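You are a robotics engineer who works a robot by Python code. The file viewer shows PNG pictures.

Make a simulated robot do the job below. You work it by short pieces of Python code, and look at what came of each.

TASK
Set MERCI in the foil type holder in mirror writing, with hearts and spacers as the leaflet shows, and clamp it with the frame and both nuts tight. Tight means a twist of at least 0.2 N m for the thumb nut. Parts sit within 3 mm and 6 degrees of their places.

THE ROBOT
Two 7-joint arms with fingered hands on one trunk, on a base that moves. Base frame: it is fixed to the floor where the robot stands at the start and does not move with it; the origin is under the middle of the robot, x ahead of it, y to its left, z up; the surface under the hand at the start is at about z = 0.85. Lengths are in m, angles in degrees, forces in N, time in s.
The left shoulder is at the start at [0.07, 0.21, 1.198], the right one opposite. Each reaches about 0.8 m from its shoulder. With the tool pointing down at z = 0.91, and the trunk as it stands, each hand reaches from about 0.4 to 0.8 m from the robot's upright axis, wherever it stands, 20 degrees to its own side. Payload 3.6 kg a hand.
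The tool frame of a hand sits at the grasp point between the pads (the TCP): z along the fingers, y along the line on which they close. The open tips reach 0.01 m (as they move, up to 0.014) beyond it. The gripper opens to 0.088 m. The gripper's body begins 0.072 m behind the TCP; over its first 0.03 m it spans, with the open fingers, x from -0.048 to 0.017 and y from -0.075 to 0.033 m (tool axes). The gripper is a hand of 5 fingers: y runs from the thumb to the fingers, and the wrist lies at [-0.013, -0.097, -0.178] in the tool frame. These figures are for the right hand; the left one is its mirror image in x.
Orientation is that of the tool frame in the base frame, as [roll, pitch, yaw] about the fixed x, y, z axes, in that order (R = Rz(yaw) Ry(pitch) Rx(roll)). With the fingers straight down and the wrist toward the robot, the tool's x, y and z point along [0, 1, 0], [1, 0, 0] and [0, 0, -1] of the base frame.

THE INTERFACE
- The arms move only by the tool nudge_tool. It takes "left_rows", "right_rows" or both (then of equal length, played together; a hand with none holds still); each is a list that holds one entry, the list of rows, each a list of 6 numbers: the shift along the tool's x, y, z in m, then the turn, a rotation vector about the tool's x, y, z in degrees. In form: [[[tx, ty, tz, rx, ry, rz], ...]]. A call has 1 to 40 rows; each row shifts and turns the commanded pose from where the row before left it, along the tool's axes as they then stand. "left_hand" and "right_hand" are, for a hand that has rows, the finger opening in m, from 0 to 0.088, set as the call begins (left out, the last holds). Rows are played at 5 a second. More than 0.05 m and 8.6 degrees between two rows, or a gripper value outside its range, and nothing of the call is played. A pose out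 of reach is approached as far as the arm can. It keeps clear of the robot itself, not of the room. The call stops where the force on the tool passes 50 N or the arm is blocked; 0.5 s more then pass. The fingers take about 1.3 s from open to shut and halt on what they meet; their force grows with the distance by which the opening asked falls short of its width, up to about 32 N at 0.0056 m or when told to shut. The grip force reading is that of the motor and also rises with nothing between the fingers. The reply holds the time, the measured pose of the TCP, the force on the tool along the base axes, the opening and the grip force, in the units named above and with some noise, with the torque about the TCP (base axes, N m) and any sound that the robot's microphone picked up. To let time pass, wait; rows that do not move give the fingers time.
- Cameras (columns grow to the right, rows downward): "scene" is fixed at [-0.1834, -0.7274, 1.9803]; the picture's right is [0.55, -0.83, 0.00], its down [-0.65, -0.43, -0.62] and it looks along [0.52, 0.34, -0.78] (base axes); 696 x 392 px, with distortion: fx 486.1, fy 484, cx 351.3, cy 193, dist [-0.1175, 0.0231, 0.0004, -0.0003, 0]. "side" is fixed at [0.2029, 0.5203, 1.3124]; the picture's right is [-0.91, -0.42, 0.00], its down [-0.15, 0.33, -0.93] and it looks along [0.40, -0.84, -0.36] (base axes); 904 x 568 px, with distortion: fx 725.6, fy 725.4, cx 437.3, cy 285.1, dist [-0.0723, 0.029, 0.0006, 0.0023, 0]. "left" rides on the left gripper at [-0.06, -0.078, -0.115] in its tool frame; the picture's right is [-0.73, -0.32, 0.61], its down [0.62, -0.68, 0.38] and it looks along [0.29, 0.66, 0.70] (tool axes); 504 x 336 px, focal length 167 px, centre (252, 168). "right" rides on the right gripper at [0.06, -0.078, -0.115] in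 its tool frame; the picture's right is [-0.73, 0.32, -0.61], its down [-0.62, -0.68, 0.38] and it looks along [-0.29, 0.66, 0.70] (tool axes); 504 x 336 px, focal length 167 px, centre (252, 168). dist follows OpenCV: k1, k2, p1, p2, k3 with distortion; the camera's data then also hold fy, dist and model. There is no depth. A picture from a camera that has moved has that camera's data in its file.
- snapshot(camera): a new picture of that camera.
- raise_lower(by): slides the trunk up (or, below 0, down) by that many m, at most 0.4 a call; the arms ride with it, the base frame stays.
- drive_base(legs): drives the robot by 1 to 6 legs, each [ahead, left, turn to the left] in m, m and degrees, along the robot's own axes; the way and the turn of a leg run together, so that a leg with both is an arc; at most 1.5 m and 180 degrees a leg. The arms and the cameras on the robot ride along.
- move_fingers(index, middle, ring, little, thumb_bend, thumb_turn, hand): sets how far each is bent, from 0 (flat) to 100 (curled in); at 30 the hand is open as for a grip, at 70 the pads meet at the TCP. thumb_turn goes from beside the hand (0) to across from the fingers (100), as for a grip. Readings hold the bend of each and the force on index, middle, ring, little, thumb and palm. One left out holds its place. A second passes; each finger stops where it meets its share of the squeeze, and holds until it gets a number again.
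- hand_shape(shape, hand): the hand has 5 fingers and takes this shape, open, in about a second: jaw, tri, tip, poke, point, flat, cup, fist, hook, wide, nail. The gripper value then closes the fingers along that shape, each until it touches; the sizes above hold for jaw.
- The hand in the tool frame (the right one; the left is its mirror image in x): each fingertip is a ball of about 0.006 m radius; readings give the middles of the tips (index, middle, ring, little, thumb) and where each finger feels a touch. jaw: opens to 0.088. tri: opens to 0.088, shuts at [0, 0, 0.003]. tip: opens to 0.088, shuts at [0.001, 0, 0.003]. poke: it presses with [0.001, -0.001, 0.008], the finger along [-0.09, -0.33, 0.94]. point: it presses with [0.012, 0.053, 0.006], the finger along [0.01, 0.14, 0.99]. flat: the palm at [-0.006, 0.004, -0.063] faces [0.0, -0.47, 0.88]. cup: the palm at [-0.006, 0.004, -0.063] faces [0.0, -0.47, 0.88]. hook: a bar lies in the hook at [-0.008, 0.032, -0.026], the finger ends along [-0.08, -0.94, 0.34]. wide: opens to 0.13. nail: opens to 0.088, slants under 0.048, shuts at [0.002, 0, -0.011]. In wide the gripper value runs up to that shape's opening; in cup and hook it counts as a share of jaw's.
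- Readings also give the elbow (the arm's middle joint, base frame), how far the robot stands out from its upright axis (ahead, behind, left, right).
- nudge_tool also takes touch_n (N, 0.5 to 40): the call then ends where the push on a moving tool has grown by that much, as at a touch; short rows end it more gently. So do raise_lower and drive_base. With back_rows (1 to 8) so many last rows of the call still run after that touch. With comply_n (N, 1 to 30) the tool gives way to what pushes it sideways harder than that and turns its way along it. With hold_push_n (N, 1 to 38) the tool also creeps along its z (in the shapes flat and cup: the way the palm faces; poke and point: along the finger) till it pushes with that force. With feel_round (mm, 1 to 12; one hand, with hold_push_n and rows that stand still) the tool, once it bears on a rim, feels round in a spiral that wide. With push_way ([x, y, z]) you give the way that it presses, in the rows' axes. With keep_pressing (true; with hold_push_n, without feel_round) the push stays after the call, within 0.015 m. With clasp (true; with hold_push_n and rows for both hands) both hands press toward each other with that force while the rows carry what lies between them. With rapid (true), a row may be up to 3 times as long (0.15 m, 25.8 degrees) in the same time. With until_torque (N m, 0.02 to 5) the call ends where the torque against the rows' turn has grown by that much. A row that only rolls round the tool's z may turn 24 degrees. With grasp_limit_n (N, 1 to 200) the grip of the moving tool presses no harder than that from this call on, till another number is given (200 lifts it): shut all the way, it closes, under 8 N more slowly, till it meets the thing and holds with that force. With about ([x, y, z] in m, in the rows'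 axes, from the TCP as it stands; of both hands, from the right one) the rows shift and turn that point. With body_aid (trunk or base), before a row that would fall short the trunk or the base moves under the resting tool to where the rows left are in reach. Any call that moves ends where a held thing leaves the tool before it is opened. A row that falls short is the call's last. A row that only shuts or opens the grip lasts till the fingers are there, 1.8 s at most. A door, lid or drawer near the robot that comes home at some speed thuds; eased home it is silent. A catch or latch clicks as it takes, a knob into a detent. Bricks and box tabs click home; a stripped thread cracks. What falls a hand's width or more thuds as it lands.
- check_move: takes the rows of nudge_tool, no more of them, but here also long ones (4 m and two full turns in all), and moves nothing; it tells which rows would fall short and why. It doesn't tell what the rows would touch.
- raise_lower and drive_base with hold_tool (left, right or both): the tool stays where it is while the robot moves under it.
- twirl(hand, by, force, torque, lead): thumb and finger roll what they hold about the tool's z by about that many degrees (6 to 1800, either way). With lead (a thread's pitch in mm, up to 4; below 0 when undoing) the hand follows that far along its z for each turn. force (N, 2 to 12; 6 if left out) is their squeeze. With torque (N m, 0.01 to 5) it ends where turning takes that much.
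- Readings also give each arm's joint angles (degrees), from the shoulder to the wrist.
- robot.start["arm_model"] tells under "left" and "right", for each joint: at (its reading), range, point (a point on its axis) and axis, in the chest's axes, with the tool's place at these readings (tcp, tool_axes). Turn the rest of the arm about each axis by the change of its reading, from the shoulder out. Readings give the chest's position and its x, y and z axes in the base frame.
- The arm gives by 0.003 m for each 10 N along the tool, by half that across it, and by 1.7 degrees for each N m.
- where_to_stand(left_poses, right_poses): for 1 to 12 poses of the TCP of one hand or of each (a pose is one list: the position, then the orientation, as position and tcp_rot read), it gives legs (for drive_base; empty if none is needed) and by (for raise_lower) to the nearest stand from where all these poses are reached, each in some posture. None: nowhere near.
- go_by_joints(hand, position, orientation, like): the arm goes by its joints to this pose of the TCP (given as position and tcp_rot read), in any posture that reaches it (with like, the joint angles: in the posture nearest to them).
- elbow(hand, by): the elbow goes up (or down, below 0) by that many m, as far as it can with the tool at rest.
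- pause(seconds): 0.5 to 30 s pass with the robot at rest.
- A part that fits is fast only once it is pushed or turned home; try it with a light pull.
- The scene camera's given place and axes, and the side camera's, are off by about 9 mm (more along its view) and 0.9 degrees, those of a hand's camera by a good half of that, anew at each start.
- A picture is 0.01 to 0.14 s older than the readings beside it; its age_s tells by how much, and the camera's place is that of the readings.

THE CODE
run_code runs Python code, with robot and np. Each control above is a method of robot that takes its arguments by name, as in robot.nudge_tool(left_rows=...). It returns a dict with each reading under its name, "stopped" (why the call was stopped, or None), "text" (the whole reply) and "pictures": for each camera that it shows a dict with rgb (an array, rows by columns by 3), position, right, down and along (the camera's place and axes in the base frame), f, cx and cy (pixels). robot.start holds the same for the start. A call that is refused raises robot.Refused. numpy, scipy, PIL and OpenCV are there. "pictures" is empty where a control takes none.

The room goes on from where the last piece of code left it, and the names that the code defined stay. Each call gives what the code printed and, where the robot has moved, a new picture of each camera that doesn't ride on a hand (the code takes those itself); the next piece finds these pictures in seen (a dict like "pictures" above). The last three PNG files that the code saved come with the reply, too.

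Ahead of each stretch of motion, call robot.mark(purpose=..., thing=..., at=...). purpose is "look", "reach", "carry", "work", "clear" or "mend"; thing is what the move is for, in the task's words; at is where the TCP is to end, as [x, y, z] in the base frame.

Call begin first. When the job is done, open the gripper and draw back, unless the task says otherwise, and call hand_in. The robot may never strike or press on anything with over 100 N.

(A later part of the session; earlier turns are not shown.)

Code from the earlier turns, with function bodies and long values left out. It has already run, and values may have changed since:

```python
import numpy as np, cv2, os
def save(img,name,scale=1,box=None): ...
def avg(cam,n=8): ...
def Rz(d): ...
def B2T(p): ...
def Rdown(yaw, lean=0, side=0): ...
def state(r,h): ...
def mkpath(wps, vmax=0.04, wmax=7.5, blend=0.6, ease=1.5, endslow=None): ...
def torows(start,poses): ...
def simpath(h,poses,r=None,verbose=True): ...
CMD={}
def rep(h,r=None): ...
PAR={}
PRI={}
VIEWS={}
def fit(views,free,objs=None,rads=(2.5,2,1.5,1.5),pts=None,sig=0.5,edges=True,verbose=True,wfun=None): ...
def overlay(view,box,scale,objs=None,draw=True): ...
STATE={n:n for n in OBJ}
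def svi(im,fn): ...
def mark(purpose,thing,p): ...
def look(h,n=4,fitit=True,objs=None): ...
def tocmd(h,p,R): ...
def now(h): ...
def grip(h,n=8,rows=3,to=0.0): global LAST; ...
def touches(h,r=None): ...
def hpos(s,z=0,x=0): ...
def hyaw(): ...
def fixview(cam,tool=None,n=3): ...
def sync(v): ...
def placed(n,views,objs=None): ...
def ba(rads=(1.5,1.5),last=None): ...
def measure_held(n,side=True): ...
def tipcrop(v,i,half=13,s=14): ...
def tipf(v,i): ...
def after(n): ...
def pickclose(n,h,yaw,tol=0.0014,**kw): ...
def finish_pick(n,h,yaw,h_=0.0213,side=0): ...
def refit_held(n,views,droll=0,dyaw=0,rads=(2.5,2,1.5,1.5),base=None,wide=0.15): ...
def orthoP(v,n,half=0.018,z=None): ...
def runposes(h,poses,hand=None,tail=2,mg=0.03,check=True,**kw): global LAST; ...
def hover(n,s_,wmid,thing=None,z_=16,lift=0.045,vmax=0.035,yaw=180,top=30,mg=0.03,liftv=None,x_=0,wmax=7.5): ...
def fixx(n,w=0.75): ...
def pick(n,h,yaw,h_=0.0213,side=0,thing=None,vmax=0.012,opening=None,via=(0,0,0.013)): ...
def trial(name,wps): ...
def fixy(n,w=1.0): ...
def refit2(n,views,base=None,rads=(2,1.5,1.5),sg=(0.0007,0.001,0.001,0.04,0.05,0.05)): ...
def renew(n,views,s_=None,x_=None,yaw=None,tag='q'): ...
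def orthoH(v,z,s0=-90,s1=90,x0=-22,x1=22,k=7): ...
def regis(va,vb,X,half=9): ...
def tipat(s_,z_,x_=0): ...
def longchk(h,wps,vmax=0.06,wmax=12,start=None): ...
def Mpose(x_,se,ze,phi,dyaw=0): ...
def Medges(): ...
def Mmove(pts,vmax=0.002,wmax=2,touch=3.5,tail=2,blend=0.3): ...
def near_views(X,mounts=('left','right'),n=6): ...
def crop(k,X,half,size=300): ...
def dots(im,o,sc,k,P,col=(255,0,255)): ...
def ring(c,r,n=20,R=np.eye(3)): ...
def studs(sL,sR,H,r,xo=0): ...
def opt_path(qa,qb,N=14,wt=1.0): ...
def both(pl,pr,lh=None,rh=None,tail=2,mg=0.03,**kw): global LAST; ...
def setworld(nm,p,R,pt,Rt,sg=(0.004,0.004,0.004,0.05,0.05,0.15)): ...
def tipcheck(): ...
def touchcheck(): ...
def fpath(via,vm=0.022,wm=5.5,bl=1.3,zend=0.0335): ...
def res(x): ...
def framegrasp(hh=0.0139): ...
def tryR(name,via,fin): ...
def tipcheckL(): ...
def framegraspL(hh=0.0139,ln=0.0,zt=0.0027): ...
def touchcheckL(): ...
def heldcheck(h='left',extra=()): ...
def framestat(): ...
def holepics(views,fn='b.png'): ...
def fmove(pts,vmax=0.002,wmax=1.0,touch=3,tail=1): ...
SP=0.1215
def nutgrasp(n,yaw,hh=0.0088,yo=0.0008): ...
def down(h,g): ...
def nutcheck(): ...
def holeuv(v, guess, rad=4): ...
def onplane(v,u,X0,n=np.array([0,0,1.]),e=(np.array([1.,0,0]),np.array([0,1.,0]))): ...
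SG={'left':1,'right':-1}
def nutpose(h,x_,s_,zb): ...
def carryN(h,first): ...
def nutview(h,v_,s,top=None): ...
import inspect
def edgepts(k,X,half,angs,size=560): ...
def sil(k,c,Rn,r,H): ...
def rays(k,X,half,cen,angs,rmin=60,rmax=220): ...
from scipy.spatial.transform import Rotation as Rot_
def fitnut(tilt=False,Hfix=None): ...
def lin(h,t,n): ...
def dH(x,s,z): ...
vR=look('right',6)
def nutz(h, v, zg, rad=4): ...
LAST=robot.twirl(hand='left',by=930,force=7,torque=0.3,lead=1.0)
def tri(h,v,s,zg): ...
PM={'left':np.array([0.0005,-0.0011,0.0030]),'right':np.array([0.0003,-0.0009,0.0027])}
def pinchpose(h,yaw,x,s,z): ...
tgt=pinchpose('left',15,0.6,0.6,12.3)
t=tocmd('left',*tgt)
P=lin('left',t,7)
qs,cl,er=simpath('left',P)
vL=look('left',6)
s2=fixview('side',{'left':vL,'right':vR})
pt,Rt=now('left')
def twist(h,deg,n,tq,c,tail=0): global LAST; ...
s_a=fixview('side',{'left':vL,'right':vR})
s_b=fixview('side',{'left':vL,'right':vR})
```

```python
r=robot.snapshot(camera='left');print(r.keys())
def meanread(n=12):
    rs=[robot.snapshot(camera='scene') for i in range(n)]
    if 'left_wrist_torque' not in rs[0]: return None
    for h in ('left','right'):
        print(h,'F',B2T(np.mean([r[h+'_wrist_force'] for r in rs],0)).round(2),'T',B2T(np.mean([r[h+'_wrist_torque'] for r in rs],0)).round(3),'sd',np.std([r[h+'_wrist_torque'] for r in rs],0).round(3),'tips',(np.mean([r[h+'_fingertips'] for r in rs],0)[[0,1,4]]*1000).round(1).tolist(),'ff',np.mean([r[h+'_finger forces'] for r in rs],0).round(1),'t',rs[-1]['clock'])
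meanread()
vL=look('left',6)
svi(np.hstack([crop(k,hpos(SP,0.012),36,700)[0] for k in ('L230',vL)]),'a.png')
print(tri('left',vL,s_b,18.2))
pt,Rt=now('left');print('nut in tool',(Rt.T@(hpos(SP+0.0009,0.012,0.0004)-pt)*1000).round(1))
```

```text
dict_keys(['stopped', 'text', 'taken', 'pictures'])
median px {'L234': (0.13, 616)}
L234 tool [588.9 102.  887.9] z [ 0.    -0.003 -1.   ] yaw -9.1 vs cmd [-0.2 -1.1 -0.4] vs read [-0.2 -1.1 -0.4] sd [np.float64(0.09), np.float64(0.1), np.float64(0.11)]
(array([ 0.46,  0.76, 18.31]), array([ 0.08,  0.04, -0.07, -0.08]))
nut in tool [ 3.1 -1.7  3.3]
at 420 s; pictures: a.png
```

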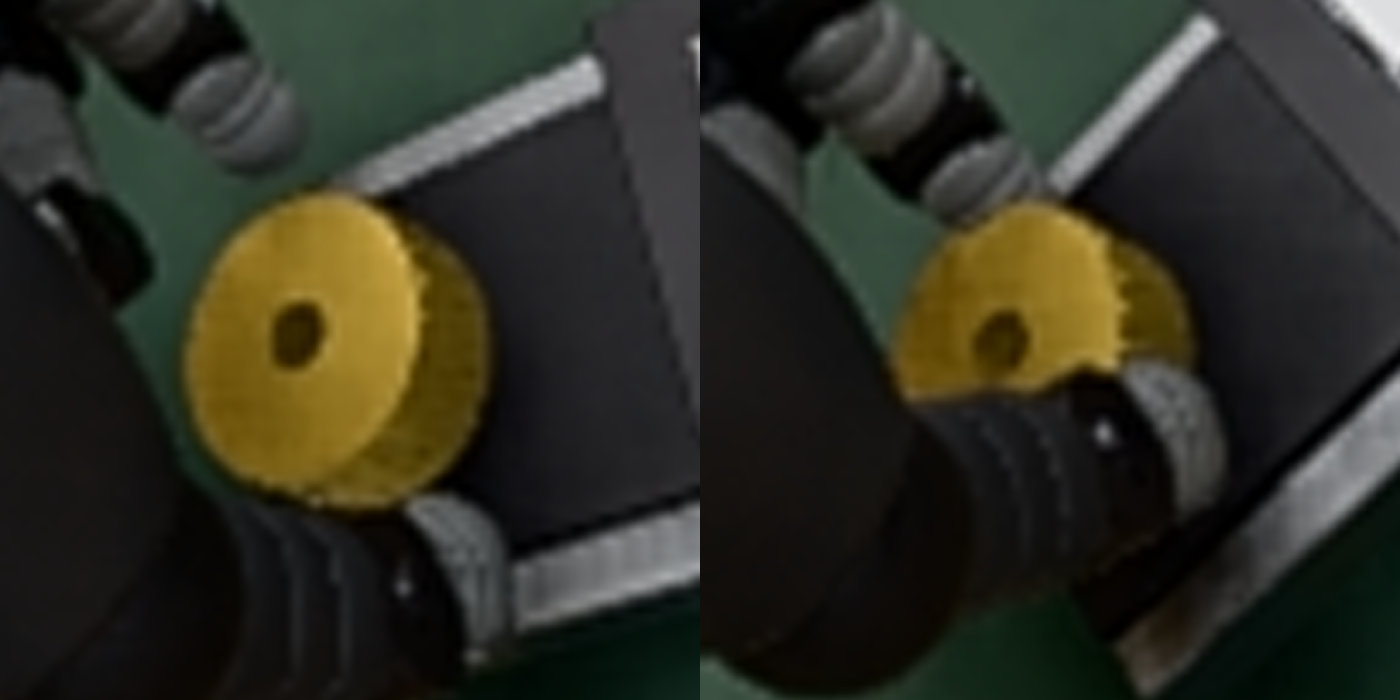

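```python
def meanread(n=4):
    global LAST
    rs=[robot.pause(seconds=0.5) for i in range(n)];LAST=rs[-1]
    for h in ('left','right'):
        R=state(LAST,h)[1]
        print(h,'Ftool',(R.T@B2T(np.mean([r[h+'_mean force'] for r in rs],0))).round(2),'Ttool',(R.T@B2T(np.mean([r[h+'_wrist_torque'] for r in rs],0))).round(3),'Tz',[r[h+'_wrist_torque'][2] for r in rs],'tips',(np.mean([r[h+'_fingertips'] for r in rs],0)[[0,1,4]]*1000).round(1).tolist(),'ff',np.mean([r[h+'_finger forces'] for r in rs],0).round(1),'bend',LAST[h+'_bend'],'t',rs[-1]['clock'])
    return rs
rs=meanread(3)
for r in rs: print(r['left_touch'],r['left_fingertips'][0],r['left_fingertips'][4])
print(robot.start.keys())
```

```text
left Ftool [-7.41  0.76  0.1 ] Ttool [-0.051  0.006 -0.16 ] Tz [0.14, 0.18, 0.16] tips [[-1.0, 12.7, 2.8], [6.9, -1.9, -48.7], [-4.2, -15.9, 1.9]] ff [21.2  0.   0.1  0.  24.   0. ] bend [64.0, 100.0, 100.0, 100.0, 60.0, 99.0] t 421.6
right Ftool [-2.33  1.18 -1.42] Ttool [-0.016 -0.007  0.007] Tz [-0.03, -0.01, 0.02] tips [[0.5, 15.3, 3.4], [-7.1, -1.4, -49.3], [-0.5, -17.4, 3.2]] ff [10.5  0.1  0.   0.   9.2  0. ] bend [61.0, 100.0, 100.0, 100.0, 61.0, 100.0] t 421.6
[[0.0007, 0.0106, 0.0025], None, None, None, [-0.003, -0.0124, 0.0025]] [0.0002, 0.0128, 0.0029] [-0.0048, -0.0167, 0.0023]
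[[-0.0014, 0.0098, 0.0023], None, None, None, [-0.0022, -0.0135, 0.0022]] [-0.0016, 0.0127, 0.0028] [-0.0039, -0.0155, 0.0017]
[[-0.0014, 0.0098, 0.003], None, None, None, [-0.002, -0.0127, 0.0009]] [-0.0016, 0.0127, 0.0028] [-0.0039, -0.0155, 0.0017]
dict_keys(['stopped', 'text', 'clock', 'left_position', 'left_tcp_rot', 'left_wrist_force', 'left_wrist_torque', 'left_finger_gap', 'left_grasp_force', 'left_shape', 'left_bend', 'left_finger forces', 'left_fingertips', 'left_joint angles', 'left_elbow', 'right_position', 'right_tcp_rot', 'right_wrist_force', 'right_wrist_torque', 'right_finger_gap', 'right_grasp_force', 'right_shape', 'right_bend', 'right_finger forces', 'right_fingertips', 'right_joint angles', 'right_elbow', 'trunk travel left (down, up)', 'robot x, y, heading', 'stands out', 'chest position', 'chest axes', 'pictures', 'arm_model'])
at 422 s; pictures: scene, side
```

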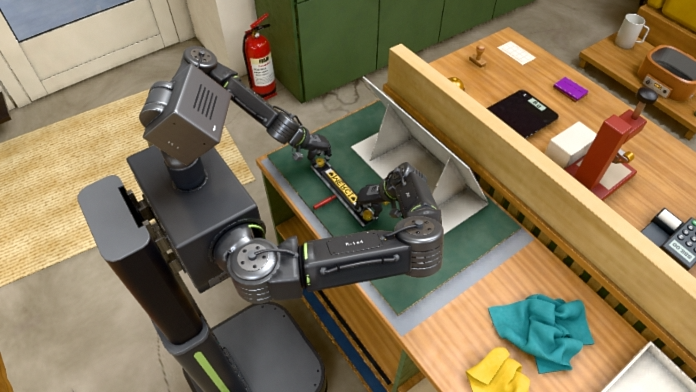

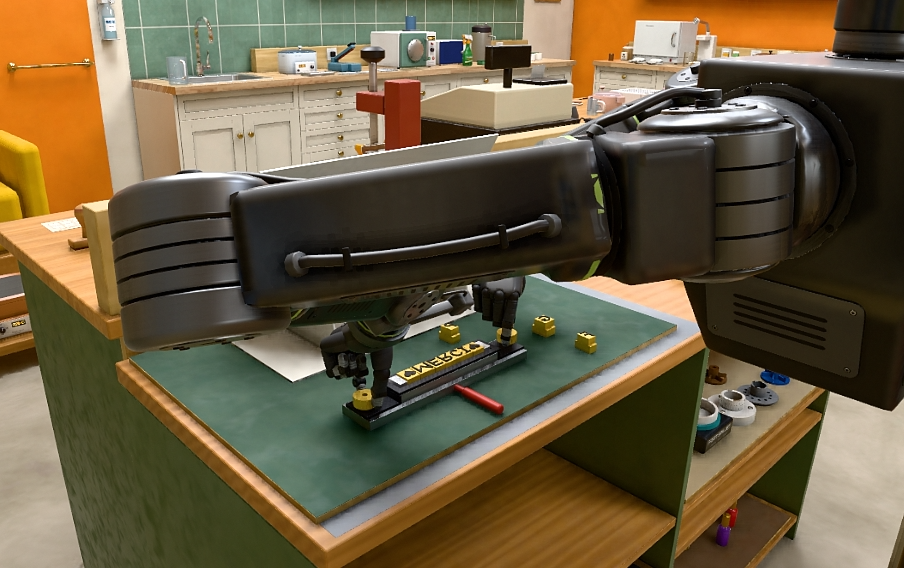

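```python
NC={'left':(0.4,0.85)}
def nutc(h,z=0.012): return hpos(SG[h]*SP+NC[h][1]/1000,z,NC[h][0]/1000)
def cpose(h,yaw,c):
    R=Rdown(yaw);return nutc(h)-R@np.array(c)/1000,R
mark('work','left thumb nut',cpose('left',15,[-0.8,-1.3,3.2])[0])
LAST=robot.nudge_tool(left_rows=[[[0.]*6]*2],left_hand=0.033);rep('left')
CMD['left']=state(LAST,'left');vL=look('left',4)
t=tocmd('left',*cpose('left',15,[-0.8,-1.3,3.2]))
r=runposes('left',lin('left',t,4),tail=2)
vL=look('left',6);s2=fixview('side',{'left':vL,'right':vR})
print(tri('left',vL,s2,18.2))
pt,Rt=now('left');print('nut in tool',(Rt.T@(nutc('left')-pt)*1000).round(1),LAST['left_fingertips'])
svi(nutview('left',vL,s2),'a.png')
```

```text
left t 424.0 stop None p [0.589  0.1035 0.8886] yaw -9.1 z [-0.001 -0.003 -1.   ] F [ 0.5 -0.1 -0.5] T [0.0, 0.0, -0.01] gap 0.0335 ff [0.1, 0.0, 0.0, 0.1, 0.0, 0.1] q [  82.   60. -110.  127.   32.  -58.   79.]
    ["left joints allow a turn about the tool's z of: [40.0, -110.0]"]
median px {'L235': (0.15, 622)}
L235 tool [588.8 102.3 888.2] z [-0.    -0.004 -1.   ] yaw -9.1 vs cmd [-0.2 -1.1 -0.4] vs read [-0.2 -1.1 -0.4] sd [np.float64(0.09), np.float64(0.1), np.float64(0.1)]
min clear 0.11 at 0 of 4 max err 0.0 q end [  79.   53. -106.  127.   32.  -79.  101.]
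left t 425.3 stop None p [0.5886 0.1099 0.8872] yaw 14.9 z [ 0.006  0.003 -1.   ] F [0.6 0.2 0. ] T [0.0, -0.02, -0.01] gap 0.0335 ff [0.0, 0.0, 0.1, 0.1, 0.1, 0.0] q [  80.   54. -108.  127.   31.  -79.  102.]
    ["left joints allow a turn about the tool's z of: [60.0, -80.0]"]
median px {'L236': (0.17, 589)}
L236 tool [589.  107.3 888. ] z [ 0.005  0.003 -1.   ] yaw 14.9 vs cmd [-0.  -0.3 -0.1] vs read [ 0.4 -2.7  0.8] sd [np.float64(0.08), np.float64(0.06), np.float64(0.11)]
(array([ 0.29,  1.03, 18.41]), array([ 0.09,  0.08, -0.11, -0.1 ]))
nut in tool [-1.6 -1.7  3.5] [[0.0007, 0.0226, 0.0034], [0.0077, -0.0036, -0.0403], [0.0214, -0.0056, -0.0457], [0.03, -0.0069, -0.0517], [-0.001, -0.0245, 0.0022]]
left nut bottom vs stud (x,s), z [0.9 1.8 3.8] tool tilt [0.3 0.2]
at 425 s; pictures: scene, side, a.png
```

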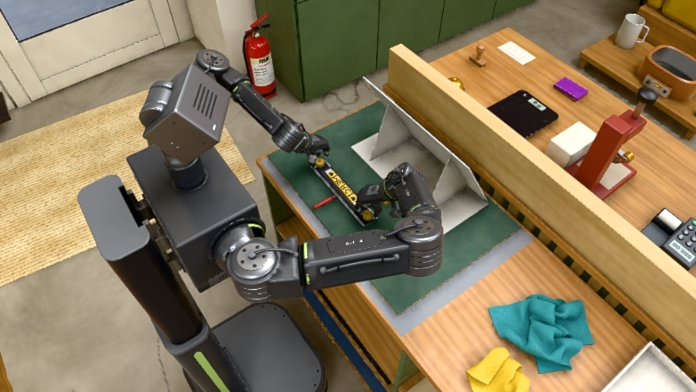

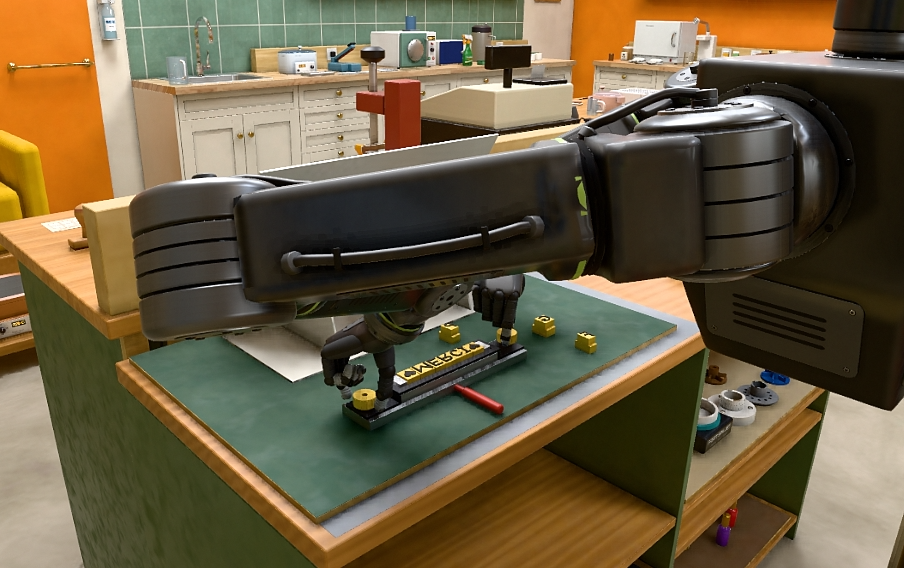

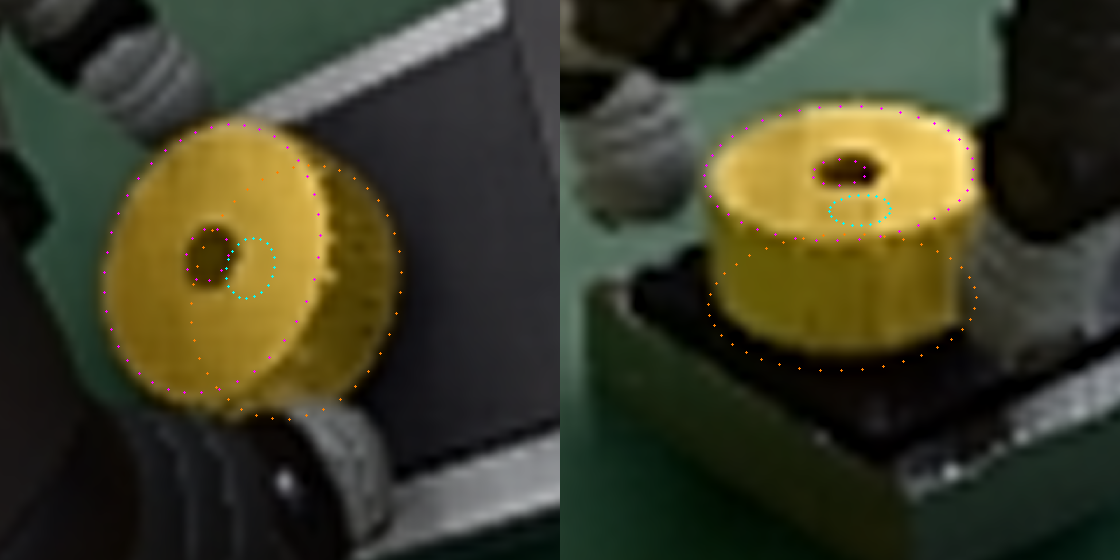

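```python
mark('work','left thumb nut',now('left')[0])
grip('left',n=30,rows=8)
def twistrows(c,segs):
    # segs: (degrees, rows, lateral drift of the nut centre in the tool frame in mm)
    c=np.array(c,float)/1000;p=np.zeros(3);R=np.eye(3);N=c.copy();poses=[];a=0
    for deg,n,dx in segs:
        for i in range(n):
            a+=deg/n;c[0]+=dx/n/1000;R=Rot_.from_rotvec([0,0,np.radians(a)]).as_matrix();poses.append((N-R@c,R))
    return torows((np.zeros(3),np.eye(3)),poses)
rows=twistrows([-1.6,-1.7,3.5],[(8,4,-1.5),(16,8,0)])
print(np.round(rows,4))
s_a=fixview('side',{'left':vL,'right':vR})
if min(LAST['left_finger forces'][0],LAST['left_finger forces'][4])>15:
    LAST=robot.nudge_tool(left_rows=[rows],until_torque=0.3);rep('left');rep('right');CMD['left']=state(LAST,'left')
    rs=meanread(2);print(touches('left'))
    s_b=fixview('side',{'left':vL,'right':vR})
    svi(np.hstack([crop(k,hpos(SP,0.012),24,560)[0] for k in (s_a,s_b)]),'a.png')
```

```text
left t 427.9 stop None p [0.5882 0.1102 0.8869] yaw 14.9 z [ 0.004  0.005 -1.   ] F [-1.5  0.8 -0.6] T [0.02, 0.0, 0.07] gap 0.0159 ff [26.3, 0.1, 0.0, 0.0, 27.6, 0.0] q [  80.   54. -108.  127.   31.  -79.  102.]
    ["left joints allow a turn about the tool's z of: [60.0, -80.0]"]
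   tips [0.0002, 0.0131, 0.003] [-0.0006, -0.0184, 0.0017] grip 29.5 mean [-0.18, 0.42, 0.05]
[[ 3.e-04  1.e-04  0.e+00  0.e+00  0.e+00  2.e+00]
 [ 3.e-04  1.e-04  0.e+00  0.e+00  0.e+00  2.e+00]
 [ 3.e-04  1.e-04  0.e+00  0.e+00  0.e+00  2.e+00]
 [ 3.e-04  1.e-04  0.e+00  0.e+00  0.e+00  2.e+00]
 [-1.e-04  1.e-04 -0.e+00  0.e+00  0.e+00  2.e+00]
 [-1.e-04  1.e-04  0.e+00  0.e+00  0.e+00  2.e+00]
 [-1.e-04  1.e-04  0.e+00  0.e+00  0.e+00  2.e+00]
 [-1.e-04  1.e-04 -0.e+00  0.e+00  0.e+00  2.e+00]
 [-1.e-04  1.e-04  0.e+00  0.e+00  0.e+00  2.e+00]
 [-1.e-04  1.e-04  0.e+00  0.e+00  0.e+00  2.e+00]
 [-1.e-04  1.e-04 -0.e+00  0.e+00  0.e+00  2.e+00]
 [-1.e-04  1.e-04 -0.e+00  0.e+00  0.e+00  2.e+00]]
left t 432.0 stop stopped in row 12 (left hand): the held thing left the tool; the commanded pose is now the measured one p [0.5955 0.1118 0.8882] yaw -6.4 z [ 0.004  0.005 -1.   ] F [4.6 0.9 0.6] T [0.02, 0.03, -0.01] gap 0.0102 ff [5.8, 0.0, 0.0, 0.0, 0.1, 0.1] q [  82.   60. -110.  126.   31.  -60.   80.]
    ["left joints allow a turn about the tool's z of: [40.0, -110.0]", 'stopped in row 12 (left hand): the held thing left the tool; the commanded pose is now the measured one']
right t 432.0 stop stopped in row 12 (left hand): the held thing left the tool; the commanded pose is now the measured one p [ 0.5845 -0.1373  0.8912] yaw 123.7 z [ 0.002 -0.    -1.   ] F [-1.2  1.9  0.9] T [-0.02, -0.01, 0.0] gap 0.0194 ff [10.7, 0.0, 0.1, 0.0, 9.2, 0.0] q [  91.   30. -115.   88.  -47.   56.   93.]
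    ["left joints allow a turn about the tool's z of: [40.0, -110.0]", 'stopped in row 12 (left hand): the held thing left the tool; the commanded pose is now the measured one']
left Ftool [ 0.36  0.69 -0.93] Ttool [ 0.016  0.009 -0.025] Tz [0.01, 0.04] tips [[-3.0, -4.9, -0.0], [6.9, -2.9, -41.4], [4.8, 0.8, -1.4]] ff [0. 0. 0. 0. 0. 0.] bend [72.0, 93.0, 95.0, 97.0, 72.0, 100.0] t 433.3
right Ftool [-1.72  0.88  0.39] Ttool [-0.026  0.025 -0.005] Tz [0.01, 0.0] tips [[0.5, 14.8, 2.8], [-7.1, -1.4, -49.3], [-0.1, -16.8, 2.6]] ff [9.9 0.  0.  0.1 9.4 0. ] bend [61.0, 100.0, 100.0, 100.0, 62.0, 100.0] t 433.3
None
at 434 s; pictures: scene, side, a.png
```

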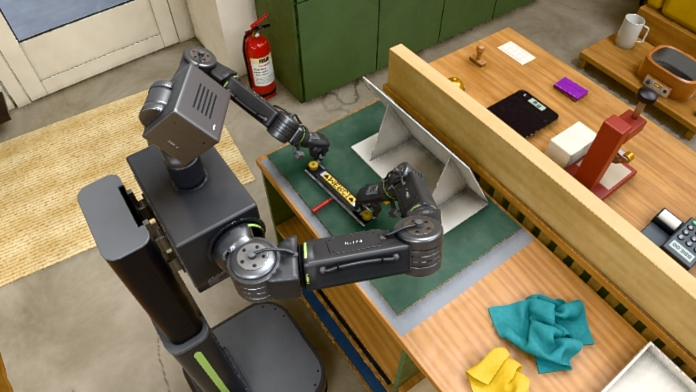

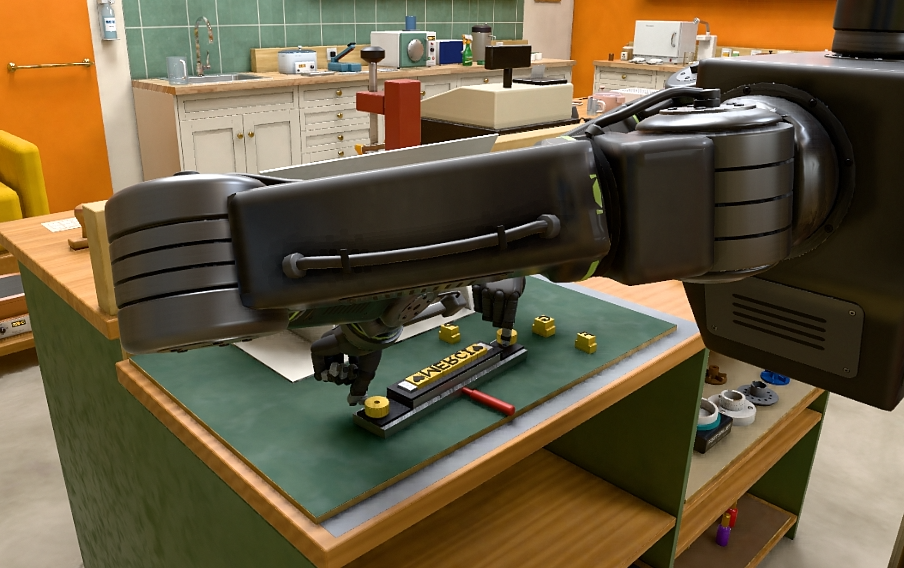

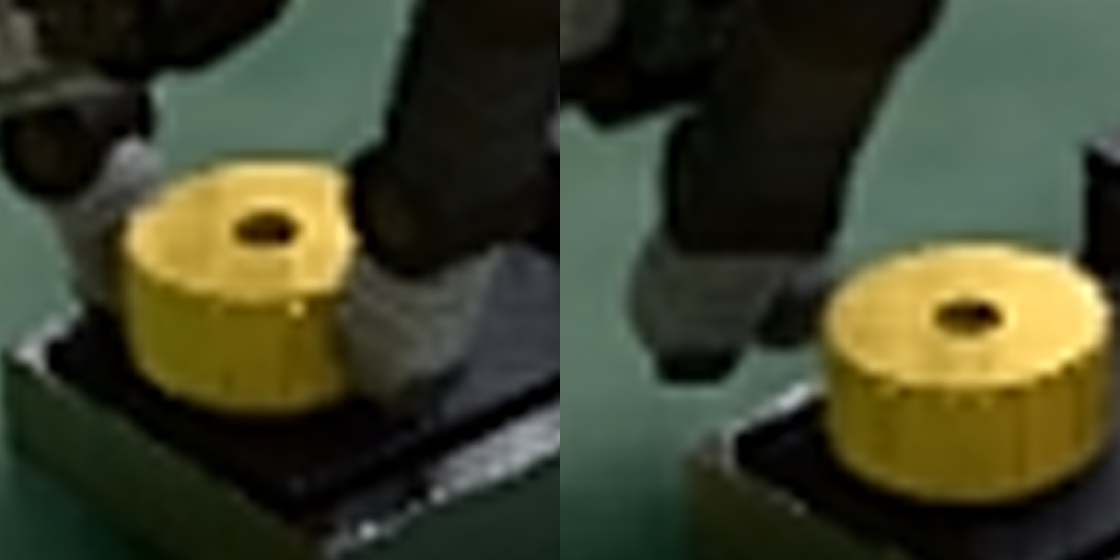

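```python
print(STATE);print([ (k,round(v,4)) for k,v in PAR.items() if not k.startswith('v.') and any(k.startswith(o) or ('.'+o+'.') in k for o in STATE.values())])
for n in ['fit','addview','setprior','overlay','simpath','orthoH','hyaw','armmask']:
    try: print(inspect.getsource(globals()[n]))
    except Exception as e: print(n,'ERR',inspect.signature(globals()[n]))
cl=avg('left',4);cr=avg('right',4)
save(np.hstack([cl['rgb'],cr['rgb']]),'b.png',1.8)
save(VIEWS[s_b]['cam']['rgb'],'a.png',4,(310,290,610,450))
```

```text
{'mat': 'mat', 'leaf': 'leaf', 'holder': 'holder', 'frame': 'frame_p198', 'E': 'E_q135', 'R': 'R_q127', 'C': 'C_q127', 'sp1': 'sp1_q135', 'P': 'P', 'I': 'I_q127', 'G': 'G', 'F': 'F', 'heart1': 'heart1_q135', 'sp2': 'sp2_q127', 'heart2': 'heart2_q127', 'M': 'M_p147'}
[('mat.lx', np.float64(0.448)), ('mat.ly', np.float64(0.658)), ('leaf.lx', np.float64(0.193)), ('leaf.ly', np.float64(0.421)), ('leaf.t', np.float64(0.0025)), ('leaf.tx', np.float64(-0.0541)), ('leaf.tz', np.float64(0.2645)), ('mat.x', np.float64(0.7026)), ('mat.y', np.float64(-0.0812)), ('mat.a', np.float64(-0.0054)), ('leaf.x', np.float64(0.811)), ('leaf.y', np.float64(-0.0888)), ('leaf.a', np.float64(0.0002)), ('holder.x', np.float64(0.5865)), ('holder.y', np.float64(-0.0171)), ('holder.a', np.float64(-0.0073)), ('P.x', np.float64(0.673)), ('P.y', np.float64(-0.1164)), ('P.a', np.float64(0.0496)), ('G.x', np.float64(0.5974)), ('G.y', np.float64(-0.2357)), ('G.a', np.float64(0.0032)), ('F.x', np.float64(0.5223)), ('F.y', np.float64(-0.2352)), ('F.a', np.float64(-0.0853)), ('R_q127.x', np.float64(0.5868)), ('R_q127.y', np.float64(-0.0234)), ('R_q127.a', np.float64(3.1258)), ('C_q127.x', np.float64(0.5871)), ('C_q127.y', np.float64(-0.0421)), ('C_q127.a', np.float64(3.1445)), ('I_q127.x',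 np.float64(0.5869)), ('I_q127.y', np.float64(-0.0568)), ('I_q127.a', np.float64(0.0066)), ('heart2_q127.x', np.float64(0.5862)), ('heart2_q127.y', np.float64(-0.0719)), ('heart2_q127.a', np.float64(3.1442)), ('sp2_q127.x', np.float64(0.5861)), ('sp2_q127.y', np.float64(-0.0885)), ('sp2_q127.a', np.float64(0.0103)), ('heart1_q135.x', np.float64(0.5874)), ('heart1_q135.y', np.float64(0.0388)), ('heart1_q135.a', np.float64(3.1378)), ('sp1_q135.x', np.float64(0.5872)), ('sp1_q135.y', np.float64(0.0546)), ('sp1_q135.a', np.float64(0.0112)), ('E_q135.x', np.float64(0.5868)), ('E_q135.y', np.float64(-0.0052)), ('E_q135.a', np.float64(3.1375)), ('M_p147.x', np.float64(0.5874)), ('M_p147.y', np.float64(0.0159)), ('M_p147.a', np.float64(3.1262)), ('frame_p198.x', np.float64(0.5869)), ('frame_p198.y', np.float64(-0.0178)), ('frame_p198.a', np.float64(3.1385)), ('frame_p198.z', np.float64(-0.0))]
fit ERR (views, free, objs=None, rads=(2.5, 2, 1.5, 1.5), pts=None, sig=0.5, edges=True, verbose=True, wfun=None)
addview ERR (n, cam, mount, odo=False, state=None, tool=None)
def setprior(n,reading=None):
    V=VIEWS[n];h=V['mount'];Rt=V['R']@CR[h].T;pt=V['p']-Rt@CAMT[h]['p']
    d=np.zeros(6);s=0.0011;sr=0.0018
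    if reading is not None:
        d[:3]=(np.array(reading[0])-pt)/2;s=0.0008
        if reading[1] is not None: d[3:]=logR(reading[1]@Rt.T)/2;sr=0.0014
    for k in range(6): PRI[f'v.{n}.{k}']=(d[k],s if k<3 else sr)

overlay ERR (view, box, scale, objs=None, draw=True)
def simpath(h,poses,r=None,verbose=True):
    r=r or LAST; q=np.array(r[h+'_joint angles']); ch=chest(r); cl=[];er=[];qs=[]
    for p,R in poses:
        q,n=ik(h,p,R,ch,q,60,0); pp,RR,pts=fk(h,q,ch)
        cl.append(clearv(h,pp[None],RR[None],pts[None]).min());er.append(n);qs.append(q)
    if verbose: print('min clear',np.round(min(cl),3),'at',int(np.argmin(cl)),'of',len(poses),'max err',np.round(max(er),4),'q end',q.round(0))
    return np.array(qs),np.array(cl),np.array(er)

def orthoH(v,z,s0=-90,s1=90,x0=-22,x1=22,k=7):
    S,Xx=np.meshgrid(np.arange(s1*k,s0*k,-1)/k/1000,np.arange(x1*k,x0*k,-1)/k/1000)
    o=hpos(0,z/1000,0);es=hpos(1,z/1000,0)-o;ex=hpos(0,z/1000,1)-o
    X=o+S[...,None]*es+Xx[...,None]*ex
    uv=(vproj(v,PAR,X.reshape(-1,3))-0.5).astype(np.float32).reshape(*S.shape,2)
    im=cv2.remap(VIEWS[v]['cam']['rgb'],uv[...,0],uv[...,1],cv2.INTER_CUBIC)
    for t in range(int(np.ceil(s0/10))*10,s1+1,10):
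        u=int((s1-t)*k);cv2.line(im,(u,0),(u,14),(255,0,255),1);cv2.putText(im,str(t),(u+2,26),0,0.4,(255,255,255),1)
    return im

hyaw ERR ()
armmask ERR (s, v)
at 434 s; pictures: b.png, a.png
```

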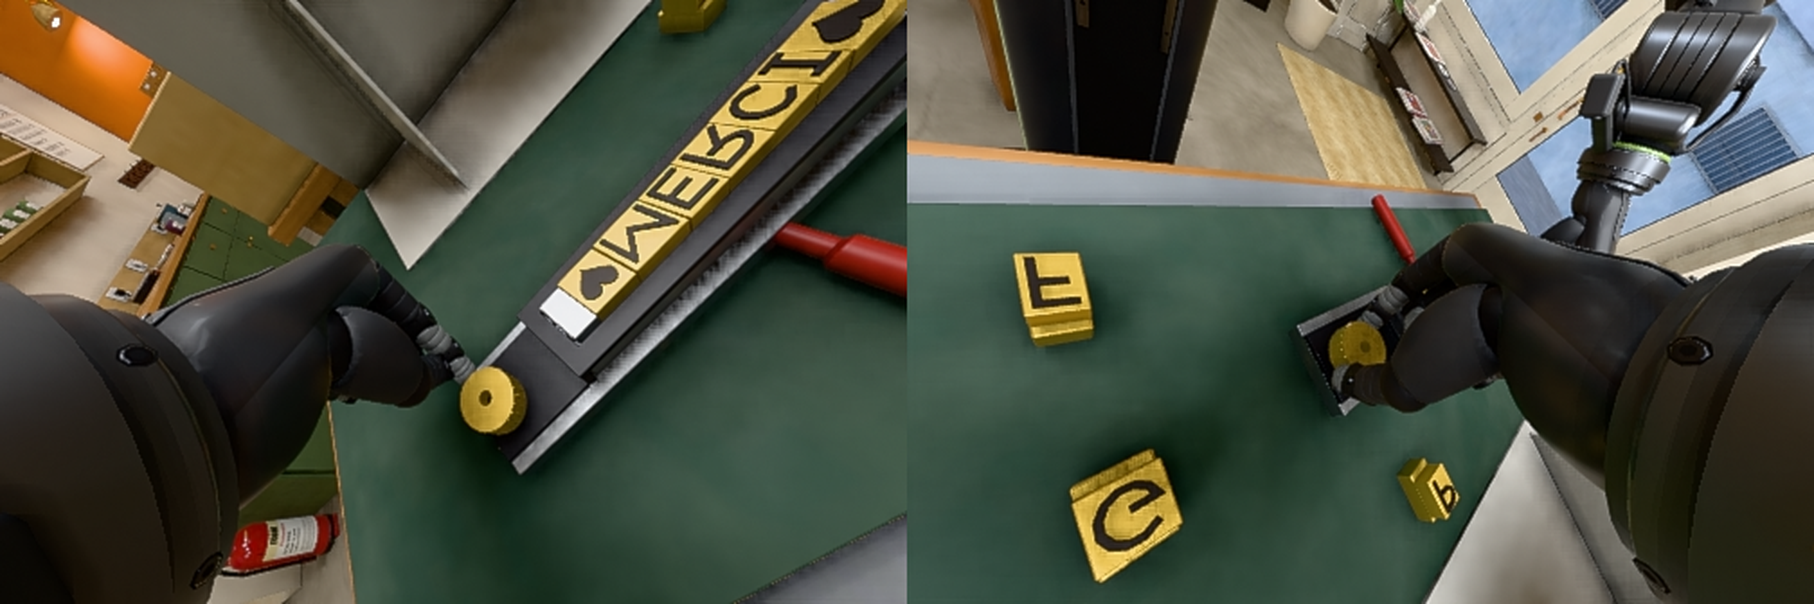

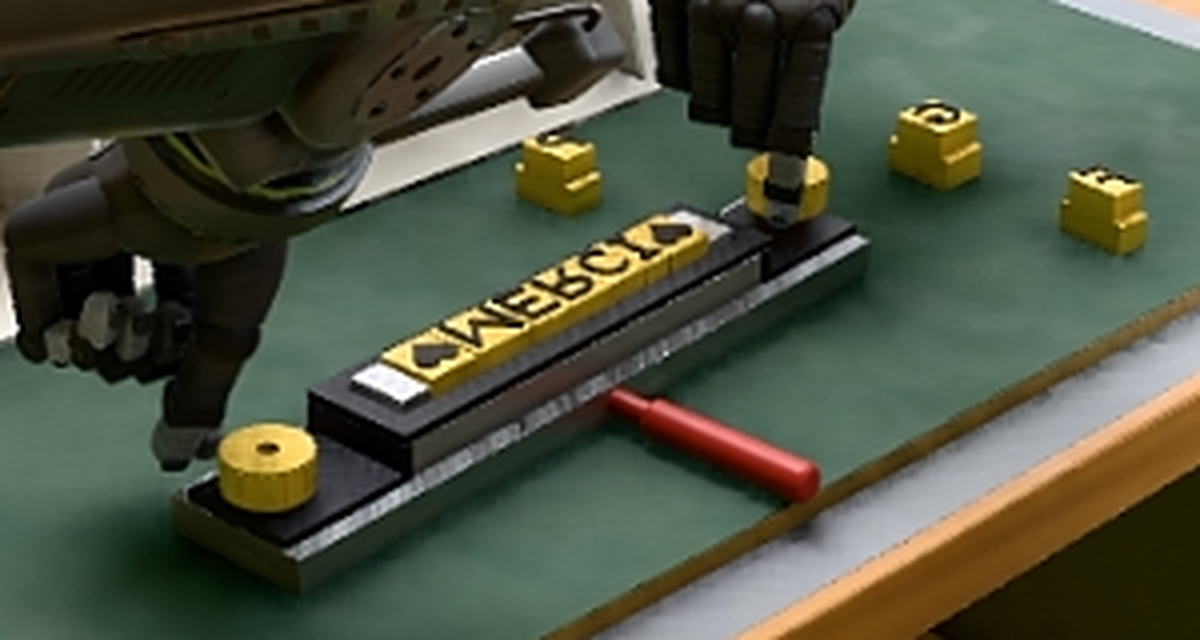

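```python
CONT=[STATE[k] for k in ('frame','E','R','C','sp1','I','heart1','sp2','heart2','M')]
def hp(): return np.array([PAR['holder.x'],PAR['holder.y'],PAR['holder.a']])
H0=hp();REL={}
for o in CONT:
    d=Rz(-H0[2])[:2,:2]@(np.array([PAR[o+'.x'],PAR[o+'.y']])-H0[:2]);REL[o]=(d,PAR[o+'.a']-H0[2])
def sethold(H):
    PAR['holder.x'],PAR['holder.y'],PAR['holder.a']=H
    for o in CONT:
        d=Rz(H[2])[:2,:2]@REL[o][0]+H[:2];PAR[o+'.x'],PAR[o+'.y'],PAR[o+'.a']=d[0],d[1],REL[o][1]+H[2]
    for o in CONT+['holder']:
        for k in 'xya':
            if o+'.'+k in PRI: PRI[o+'.'+k]=(PAR[o+'.'+k],PRI[o+'.'+k][1])
print(hyaw(),Rz(0.1),[(k,PRI[k]) for k in PRI if k.startswith('holder')])
SREF=s_a;ua=holeuv(s_a,hpos(SP+0.001,0.0184,0.0003));Xa=onplane(s_a,ua,hpos(SP,0.0184))
im,o,sc=crop(s_b,hpos(SP,0.012),24,560)
g=onplane(s_b,np.array([968-560,315])/sc+o,hpos(SP,0.0184));ub=holeuv(s_b,g);Xb=onplane(s_b,ub,g)
dL=Xb-Xa;print('left nut moved',dL*1000)
print('right end',regis(s_a,s_b,hpos(-0.135,-0.003,-0.02),7))
A=hpos(SP)+dL;B=hpos(-SP)+np.array([0,0.0004,0])
ang=np.arctan2(-(A-B)[0],(A-B)[1]);print(np.degrees(ang),np.linalg.norm(A-B))
c=(A+B)/2;sethold(np.array([c[0],c[1],ang-hyaw()+H0[2]]))
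print(hp(),hpos(SP),A)
CMD['left']=state(LAST,'left');CMD['right']=CMD['right']
vL=look('left',6);vR=look('right',6)
im=overlay(s_b,(310,290,610,450),4);print(type(im))
im2=overlay(vL,(200,0,504,300),3)
for a_,n_ in ((im,'a.png'),(im2,'b.png')):
    (a_.save(n_) if hasattr(a_,'save') else svi(a_,n_))
```

```text
-0.4180252991640082 [[ 0.99999848 -0.00174533  0.        ]
 [ 0.00174533  0.99999848  0.        ]
 [ 0.          0.          1.        ]] [('holder.x', (0.587, 0.01)), ('holder.y', (-0.012, 0.01)), ('holder.a', (0.0, 0.02))]
left nut moved [-22.27391194   0.34326573   0.        ]
right end [-0.23  0.09]
4.823663819163353 0.24380028661652103
[ 0.57533805 -0.01668584  0.4949182 ] [0.51763045 0.09023508 0.87256411] [0.56508754 0.10478256 0.87256411]
median px {'L240': (0.45, 288)}
L240 tool [592.2 113.  886. ] z [ 0.005  0.003 -1.   ] yaw -6.5 vs cmd [0.5 0.5 1.1] vs read [0.5 0.5 1.1] sd [np.float64(0.14), np.float64(0.14), np.float64(0.12)]
median px {'R241': (0.16, 380)}
R241 tool [ 584.5 -136.6  891.6] z [-0.     0.001 -1.   ] yaw 123.8 vs cmd [-0.9  1.1 -0.3] vs read [0.2 0.6 0.2] sd [np.float64(0.08), np.float64(0.03), np.float64(0.09)]
<class 'numpy.ndarray'>
at 434 s; pictures: a.png, b.png
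```

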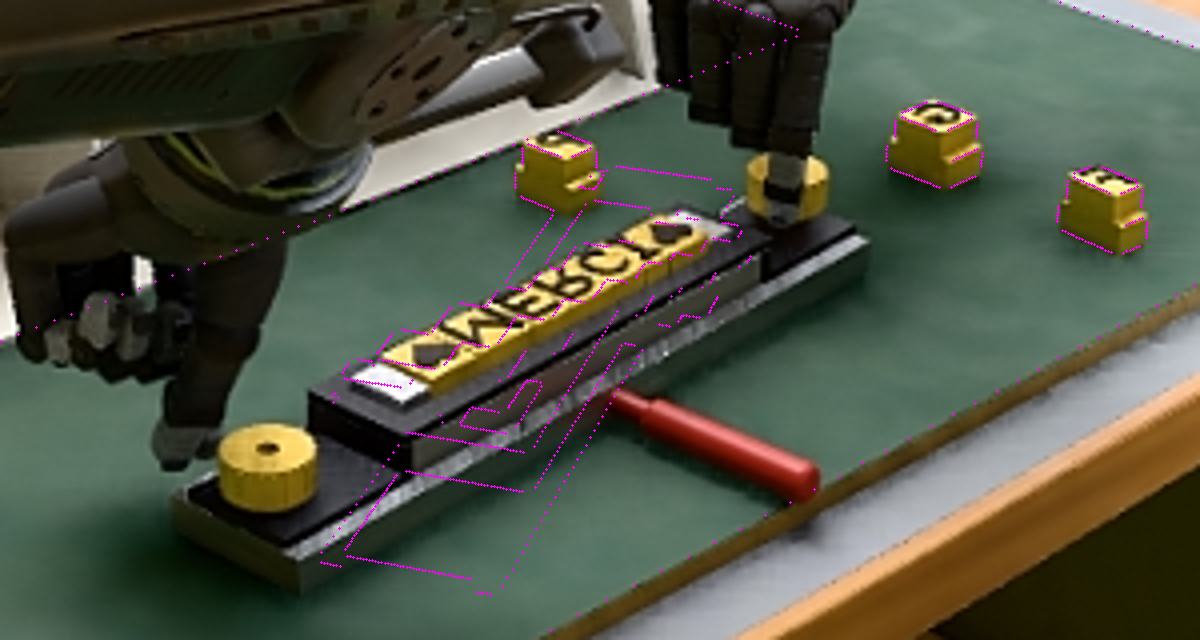

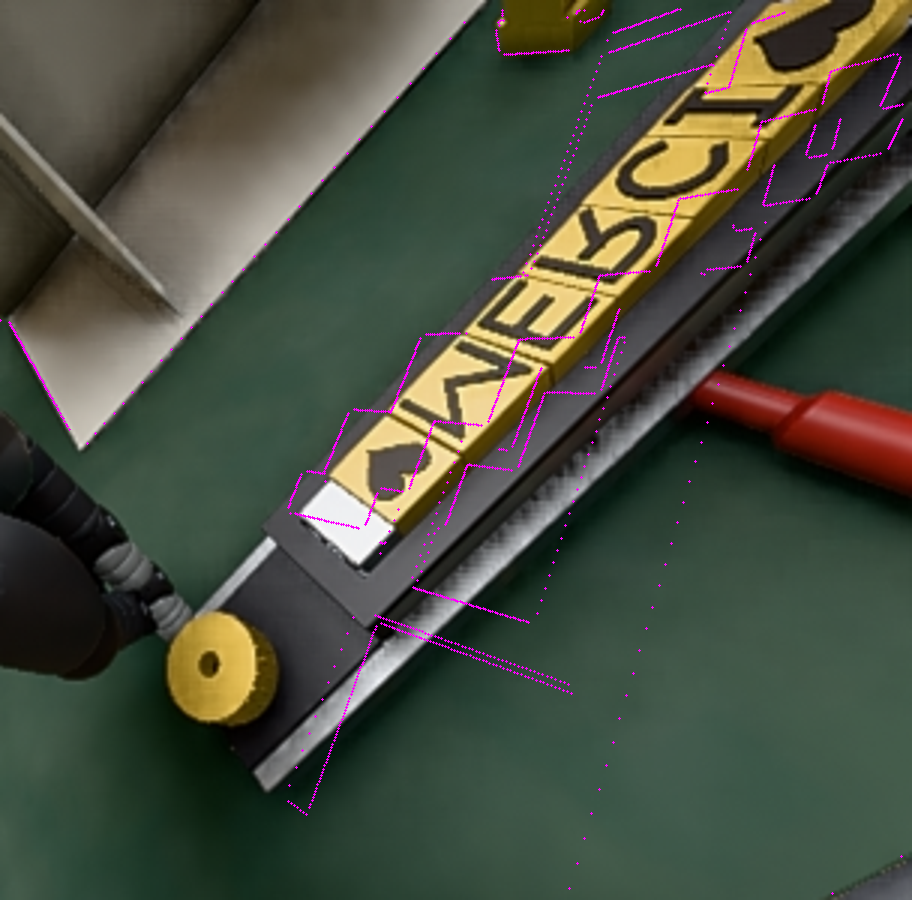

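```python
for o in CONT: REL[o]=((Rz(-np.degrees(H0[2]))@Rz(H0[2]))[:2,:2]@REL[o][0],REL[o][1])
def sethold(H):
    PAR['holder.x'],PAR['holder.y'],PAR['holder.a']=H
    for o in CONT:
        d=Rz(np.degrees(H[2]))[:2,:2]@REL[o][0]+H[:2];PAR[o+'.x'],PAR[o+'.y'],PAR[o+'.a']=d[0],d[1],REL[o][1]+H[2]
    for o in CONT+['holder']:
        for k in 'xya':
            if o+'.'+k in PRI: PRI[o+'.'+k]=(PAR[o+'.'+k],PRI[o+'.'+k][1])
sethold(np.array([c[0],c[1]-0.0003,ang]))
print(hp(),hpos(SP),A)
vL=look('left',6);vR=look('right',6);s2=fixview('side',{'left':vL,'right':vR})
def refit_holder(views):
    for it in range(2):
        fr=['holder.x','holder.y','holder.a']+[f'v.{v}.{k}' for v in views if v[0] in 'LR' for k in range(6)]
        fit(views,fr,objs=['holder','mat','leaf','P','G','F'],rads=(2,1.5,1.5),verbose=False);sethold(hp())
    print('holder',hp()[:2]*1000,np.degrees(hp()[2]))
refit_holder([vL,vR,s2])
vL=look('left',6);vR=look('right',6)
svi(overlay(s2,(310,290,610,450),4),'a.png');svi(overlay(vL,(200,0,504,300),3),'b.png')
print(tri('left',vL,s2,18.2))
```

```text
[ 0.57533805 -0.01698584  0.08418882] [0.56512118 0.10408384 0.87256411] [0.56508754 0.10478256 0.87256411]
median px {'L242': (0.2, 591)}
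L242 tool [593.1 113.9 885.7] z [ 0.001  0.    -1.   ] yaw -6.3 vs cmd [1.5 1.4 0.8] vs read [1.5 1.4 0.8] sd [np.float64(0.1), np.float64(0.1), np.float64(0.13)]
median px {'R243': (0.18, 410)}
R243 tool [ 584.5 -136.6  891.6] z [-0.     0.001 -1.   ] yaw 123.8 vs cmd [-0.9  1.1 -0.3] vs read [0.2 0.6 0.2] sd [np.float64(0.08), np.float64(0.03), np.float64(0.09)]
holder [574.39892616 -15.78858759] 4.647236350038383
median px {'L245': (0.16, 667)}
L245 tool [592.4 112.2 886.3] z [ 0.002  0.004 -1.   ] yaw -6.3 vs cmd [ 0.7 -0.3  1.4] vs read [ 0.7 -0.3  1.4] sd [np.float64(0.09), np.float64(0.06), np.float64(0.12)]
median px {'R246': (0.19, 429)}
R246 tool [ 584.5 -136.6  891.6] z [-0.001  0.001 -1.   ] yaw 123.8 vs cmd [-0.9  1.1 -0.3] vs read [0.2 0.6 0.2] sd [np.float64(0.07), np.float64(0.03), np.float64(0.08)]
(array([ 0.52,  0.6 , 18.37]), array([ 0.05,  0.02, -0.06, -0.05]))
at 434 s; pictures: a.png, b.png
```

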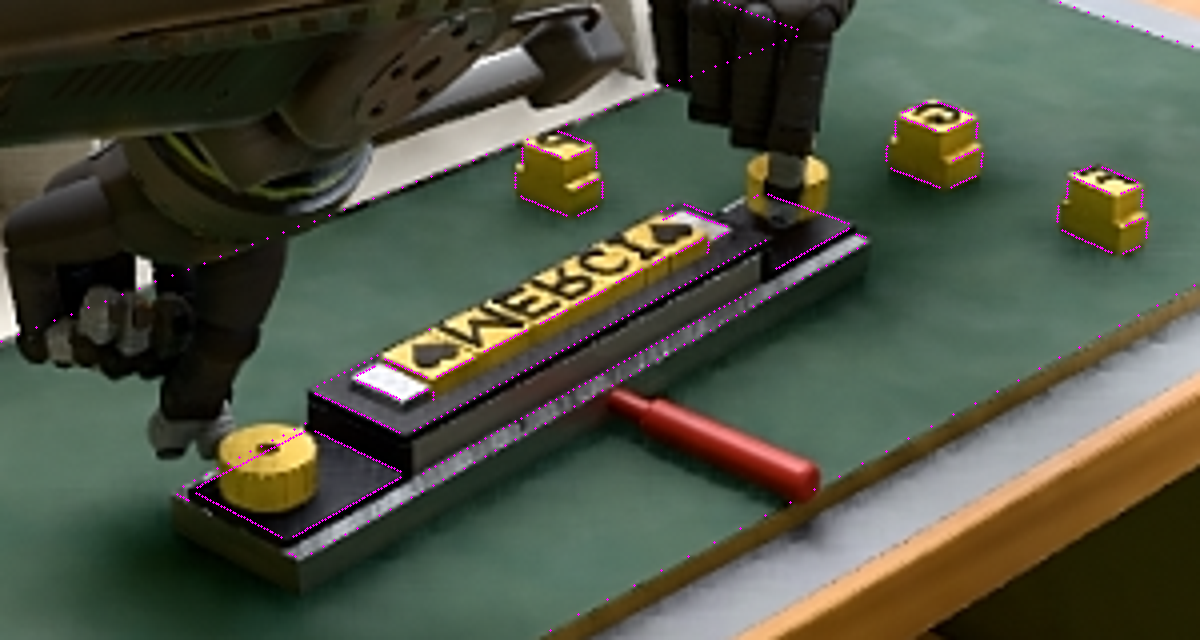

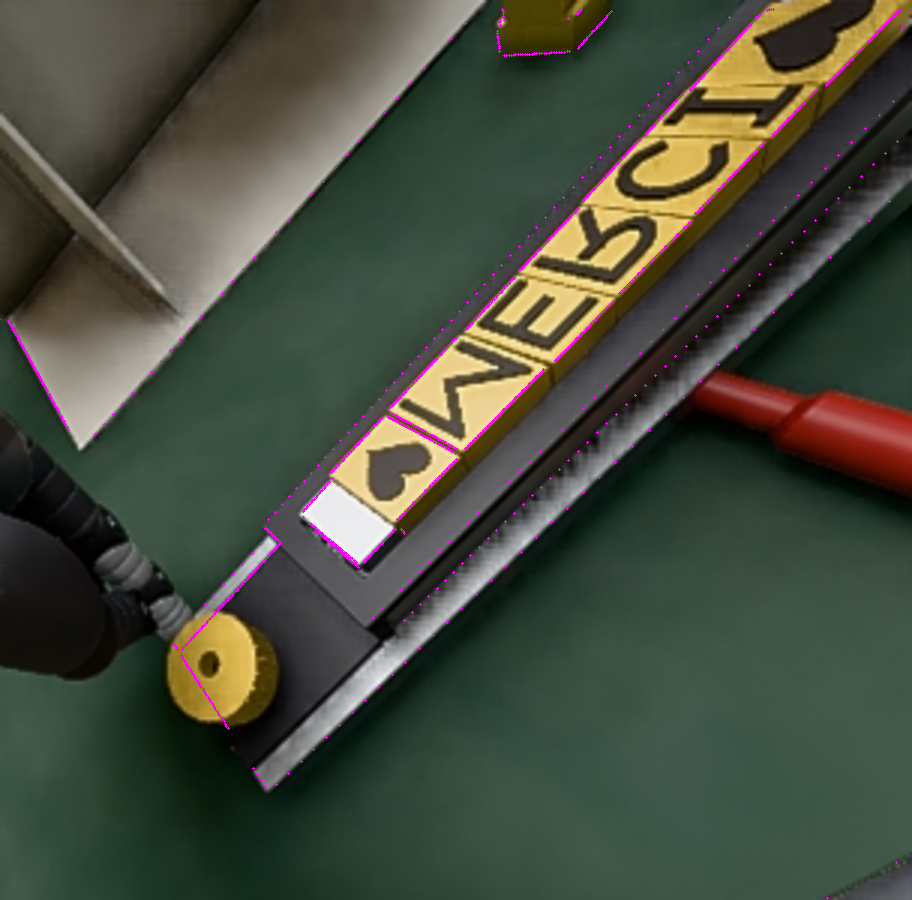

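```python
NC['left']=(0.4,0.7)
p0,R0=now('left')
up=cpose('left',20,[0,-1,3.2]);up=(up[0]+[0,0,0.024],up[1])
mark('mend','left thumb nut',up[0])
w1=tocmd('left',p0+[0,0,0.020],Rdown(0));w2=tocmd('left',*up)
P=mkpath([CMD['left'],w1,w2],0.02,7.5,0.4)
print([((p-CMD['left'][0])*1000).round(1).tolist() for p,R in P])
r=runposes('left',P,tail=0)
if r is not None and r['stopped'] is None:
    LAST=robot.hand_shape(shape='tri',hand='left');rep('left');print(LAST['left_fingertips'],LAST['left_bend'])
    vL=look('left',4);save(VIEWS[vL]['cam']['rgb'],'a.png',2.2)
```

```text
[[-0.2, -0.0, 10.3], [-4.6, -1.0, 20.4], [-13.5, -3.0, 22.8], [-22.3, -4.9, 24.6], [-26.6, -5.8, 25.5]]
min clear 0.114 at 0 of 5 max err 0.0003 q end [  96.   49. -123.  133.   37.  -81.  116.]
left t 435.7 stop None p [0.5654 0.1067 0.9118] yaw 20.2 z [ 0.  0. -1.] F [ 0.5 -0.5  0.1] T [-0.01, 0.0, -0.05] gap 0.0 ff [0.1, 0.0, 0.1, 0.0, 0.1, 0.0] q [  96.   50. -122.  133.   37.  -81.  116.]
    ["left joints allow a turn about the tool's z of: [70.0, -70.0]"]
left t 436.6 stop None p [0.5656 0.1066 0.9118] yaw 20.1 z [-0.001  0.002 -1.   ] F [ 0.3 -0.1 -0.7] T [-0.02, 0.02, -0.04] gap 0.0802 ff [0.1, 0.0, 0.0, 0.0, 0.0, 0.1] q [  96.   50. -122.  133.   37.  -81.  116.]
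[[-0.0056, 0.0454, 0.0038], [0.0075, 0.0448, 0.004], [0.0212, -0.0058, -0.0469], [0.0289, -0.006, -0.0543], [0.002, -0.0425, 0.0034]] [33.0, 34.0, 96.0, 98.0, 34.0, 100.0]
median px {'L247': (0.16, 593)}
L247 tool [566.7 106.5 912.9] z [-0.001  0.001 -1.   ] yaw 20.1 vs cmd [ 1.6 -0.2  2.5] vs read [ 1.1 -0.1  1.1] sd [np.float64(0.07), np.float64(0.12), np.float64(0.16)]
at 437 s; pictures: scene, side, a.png
```

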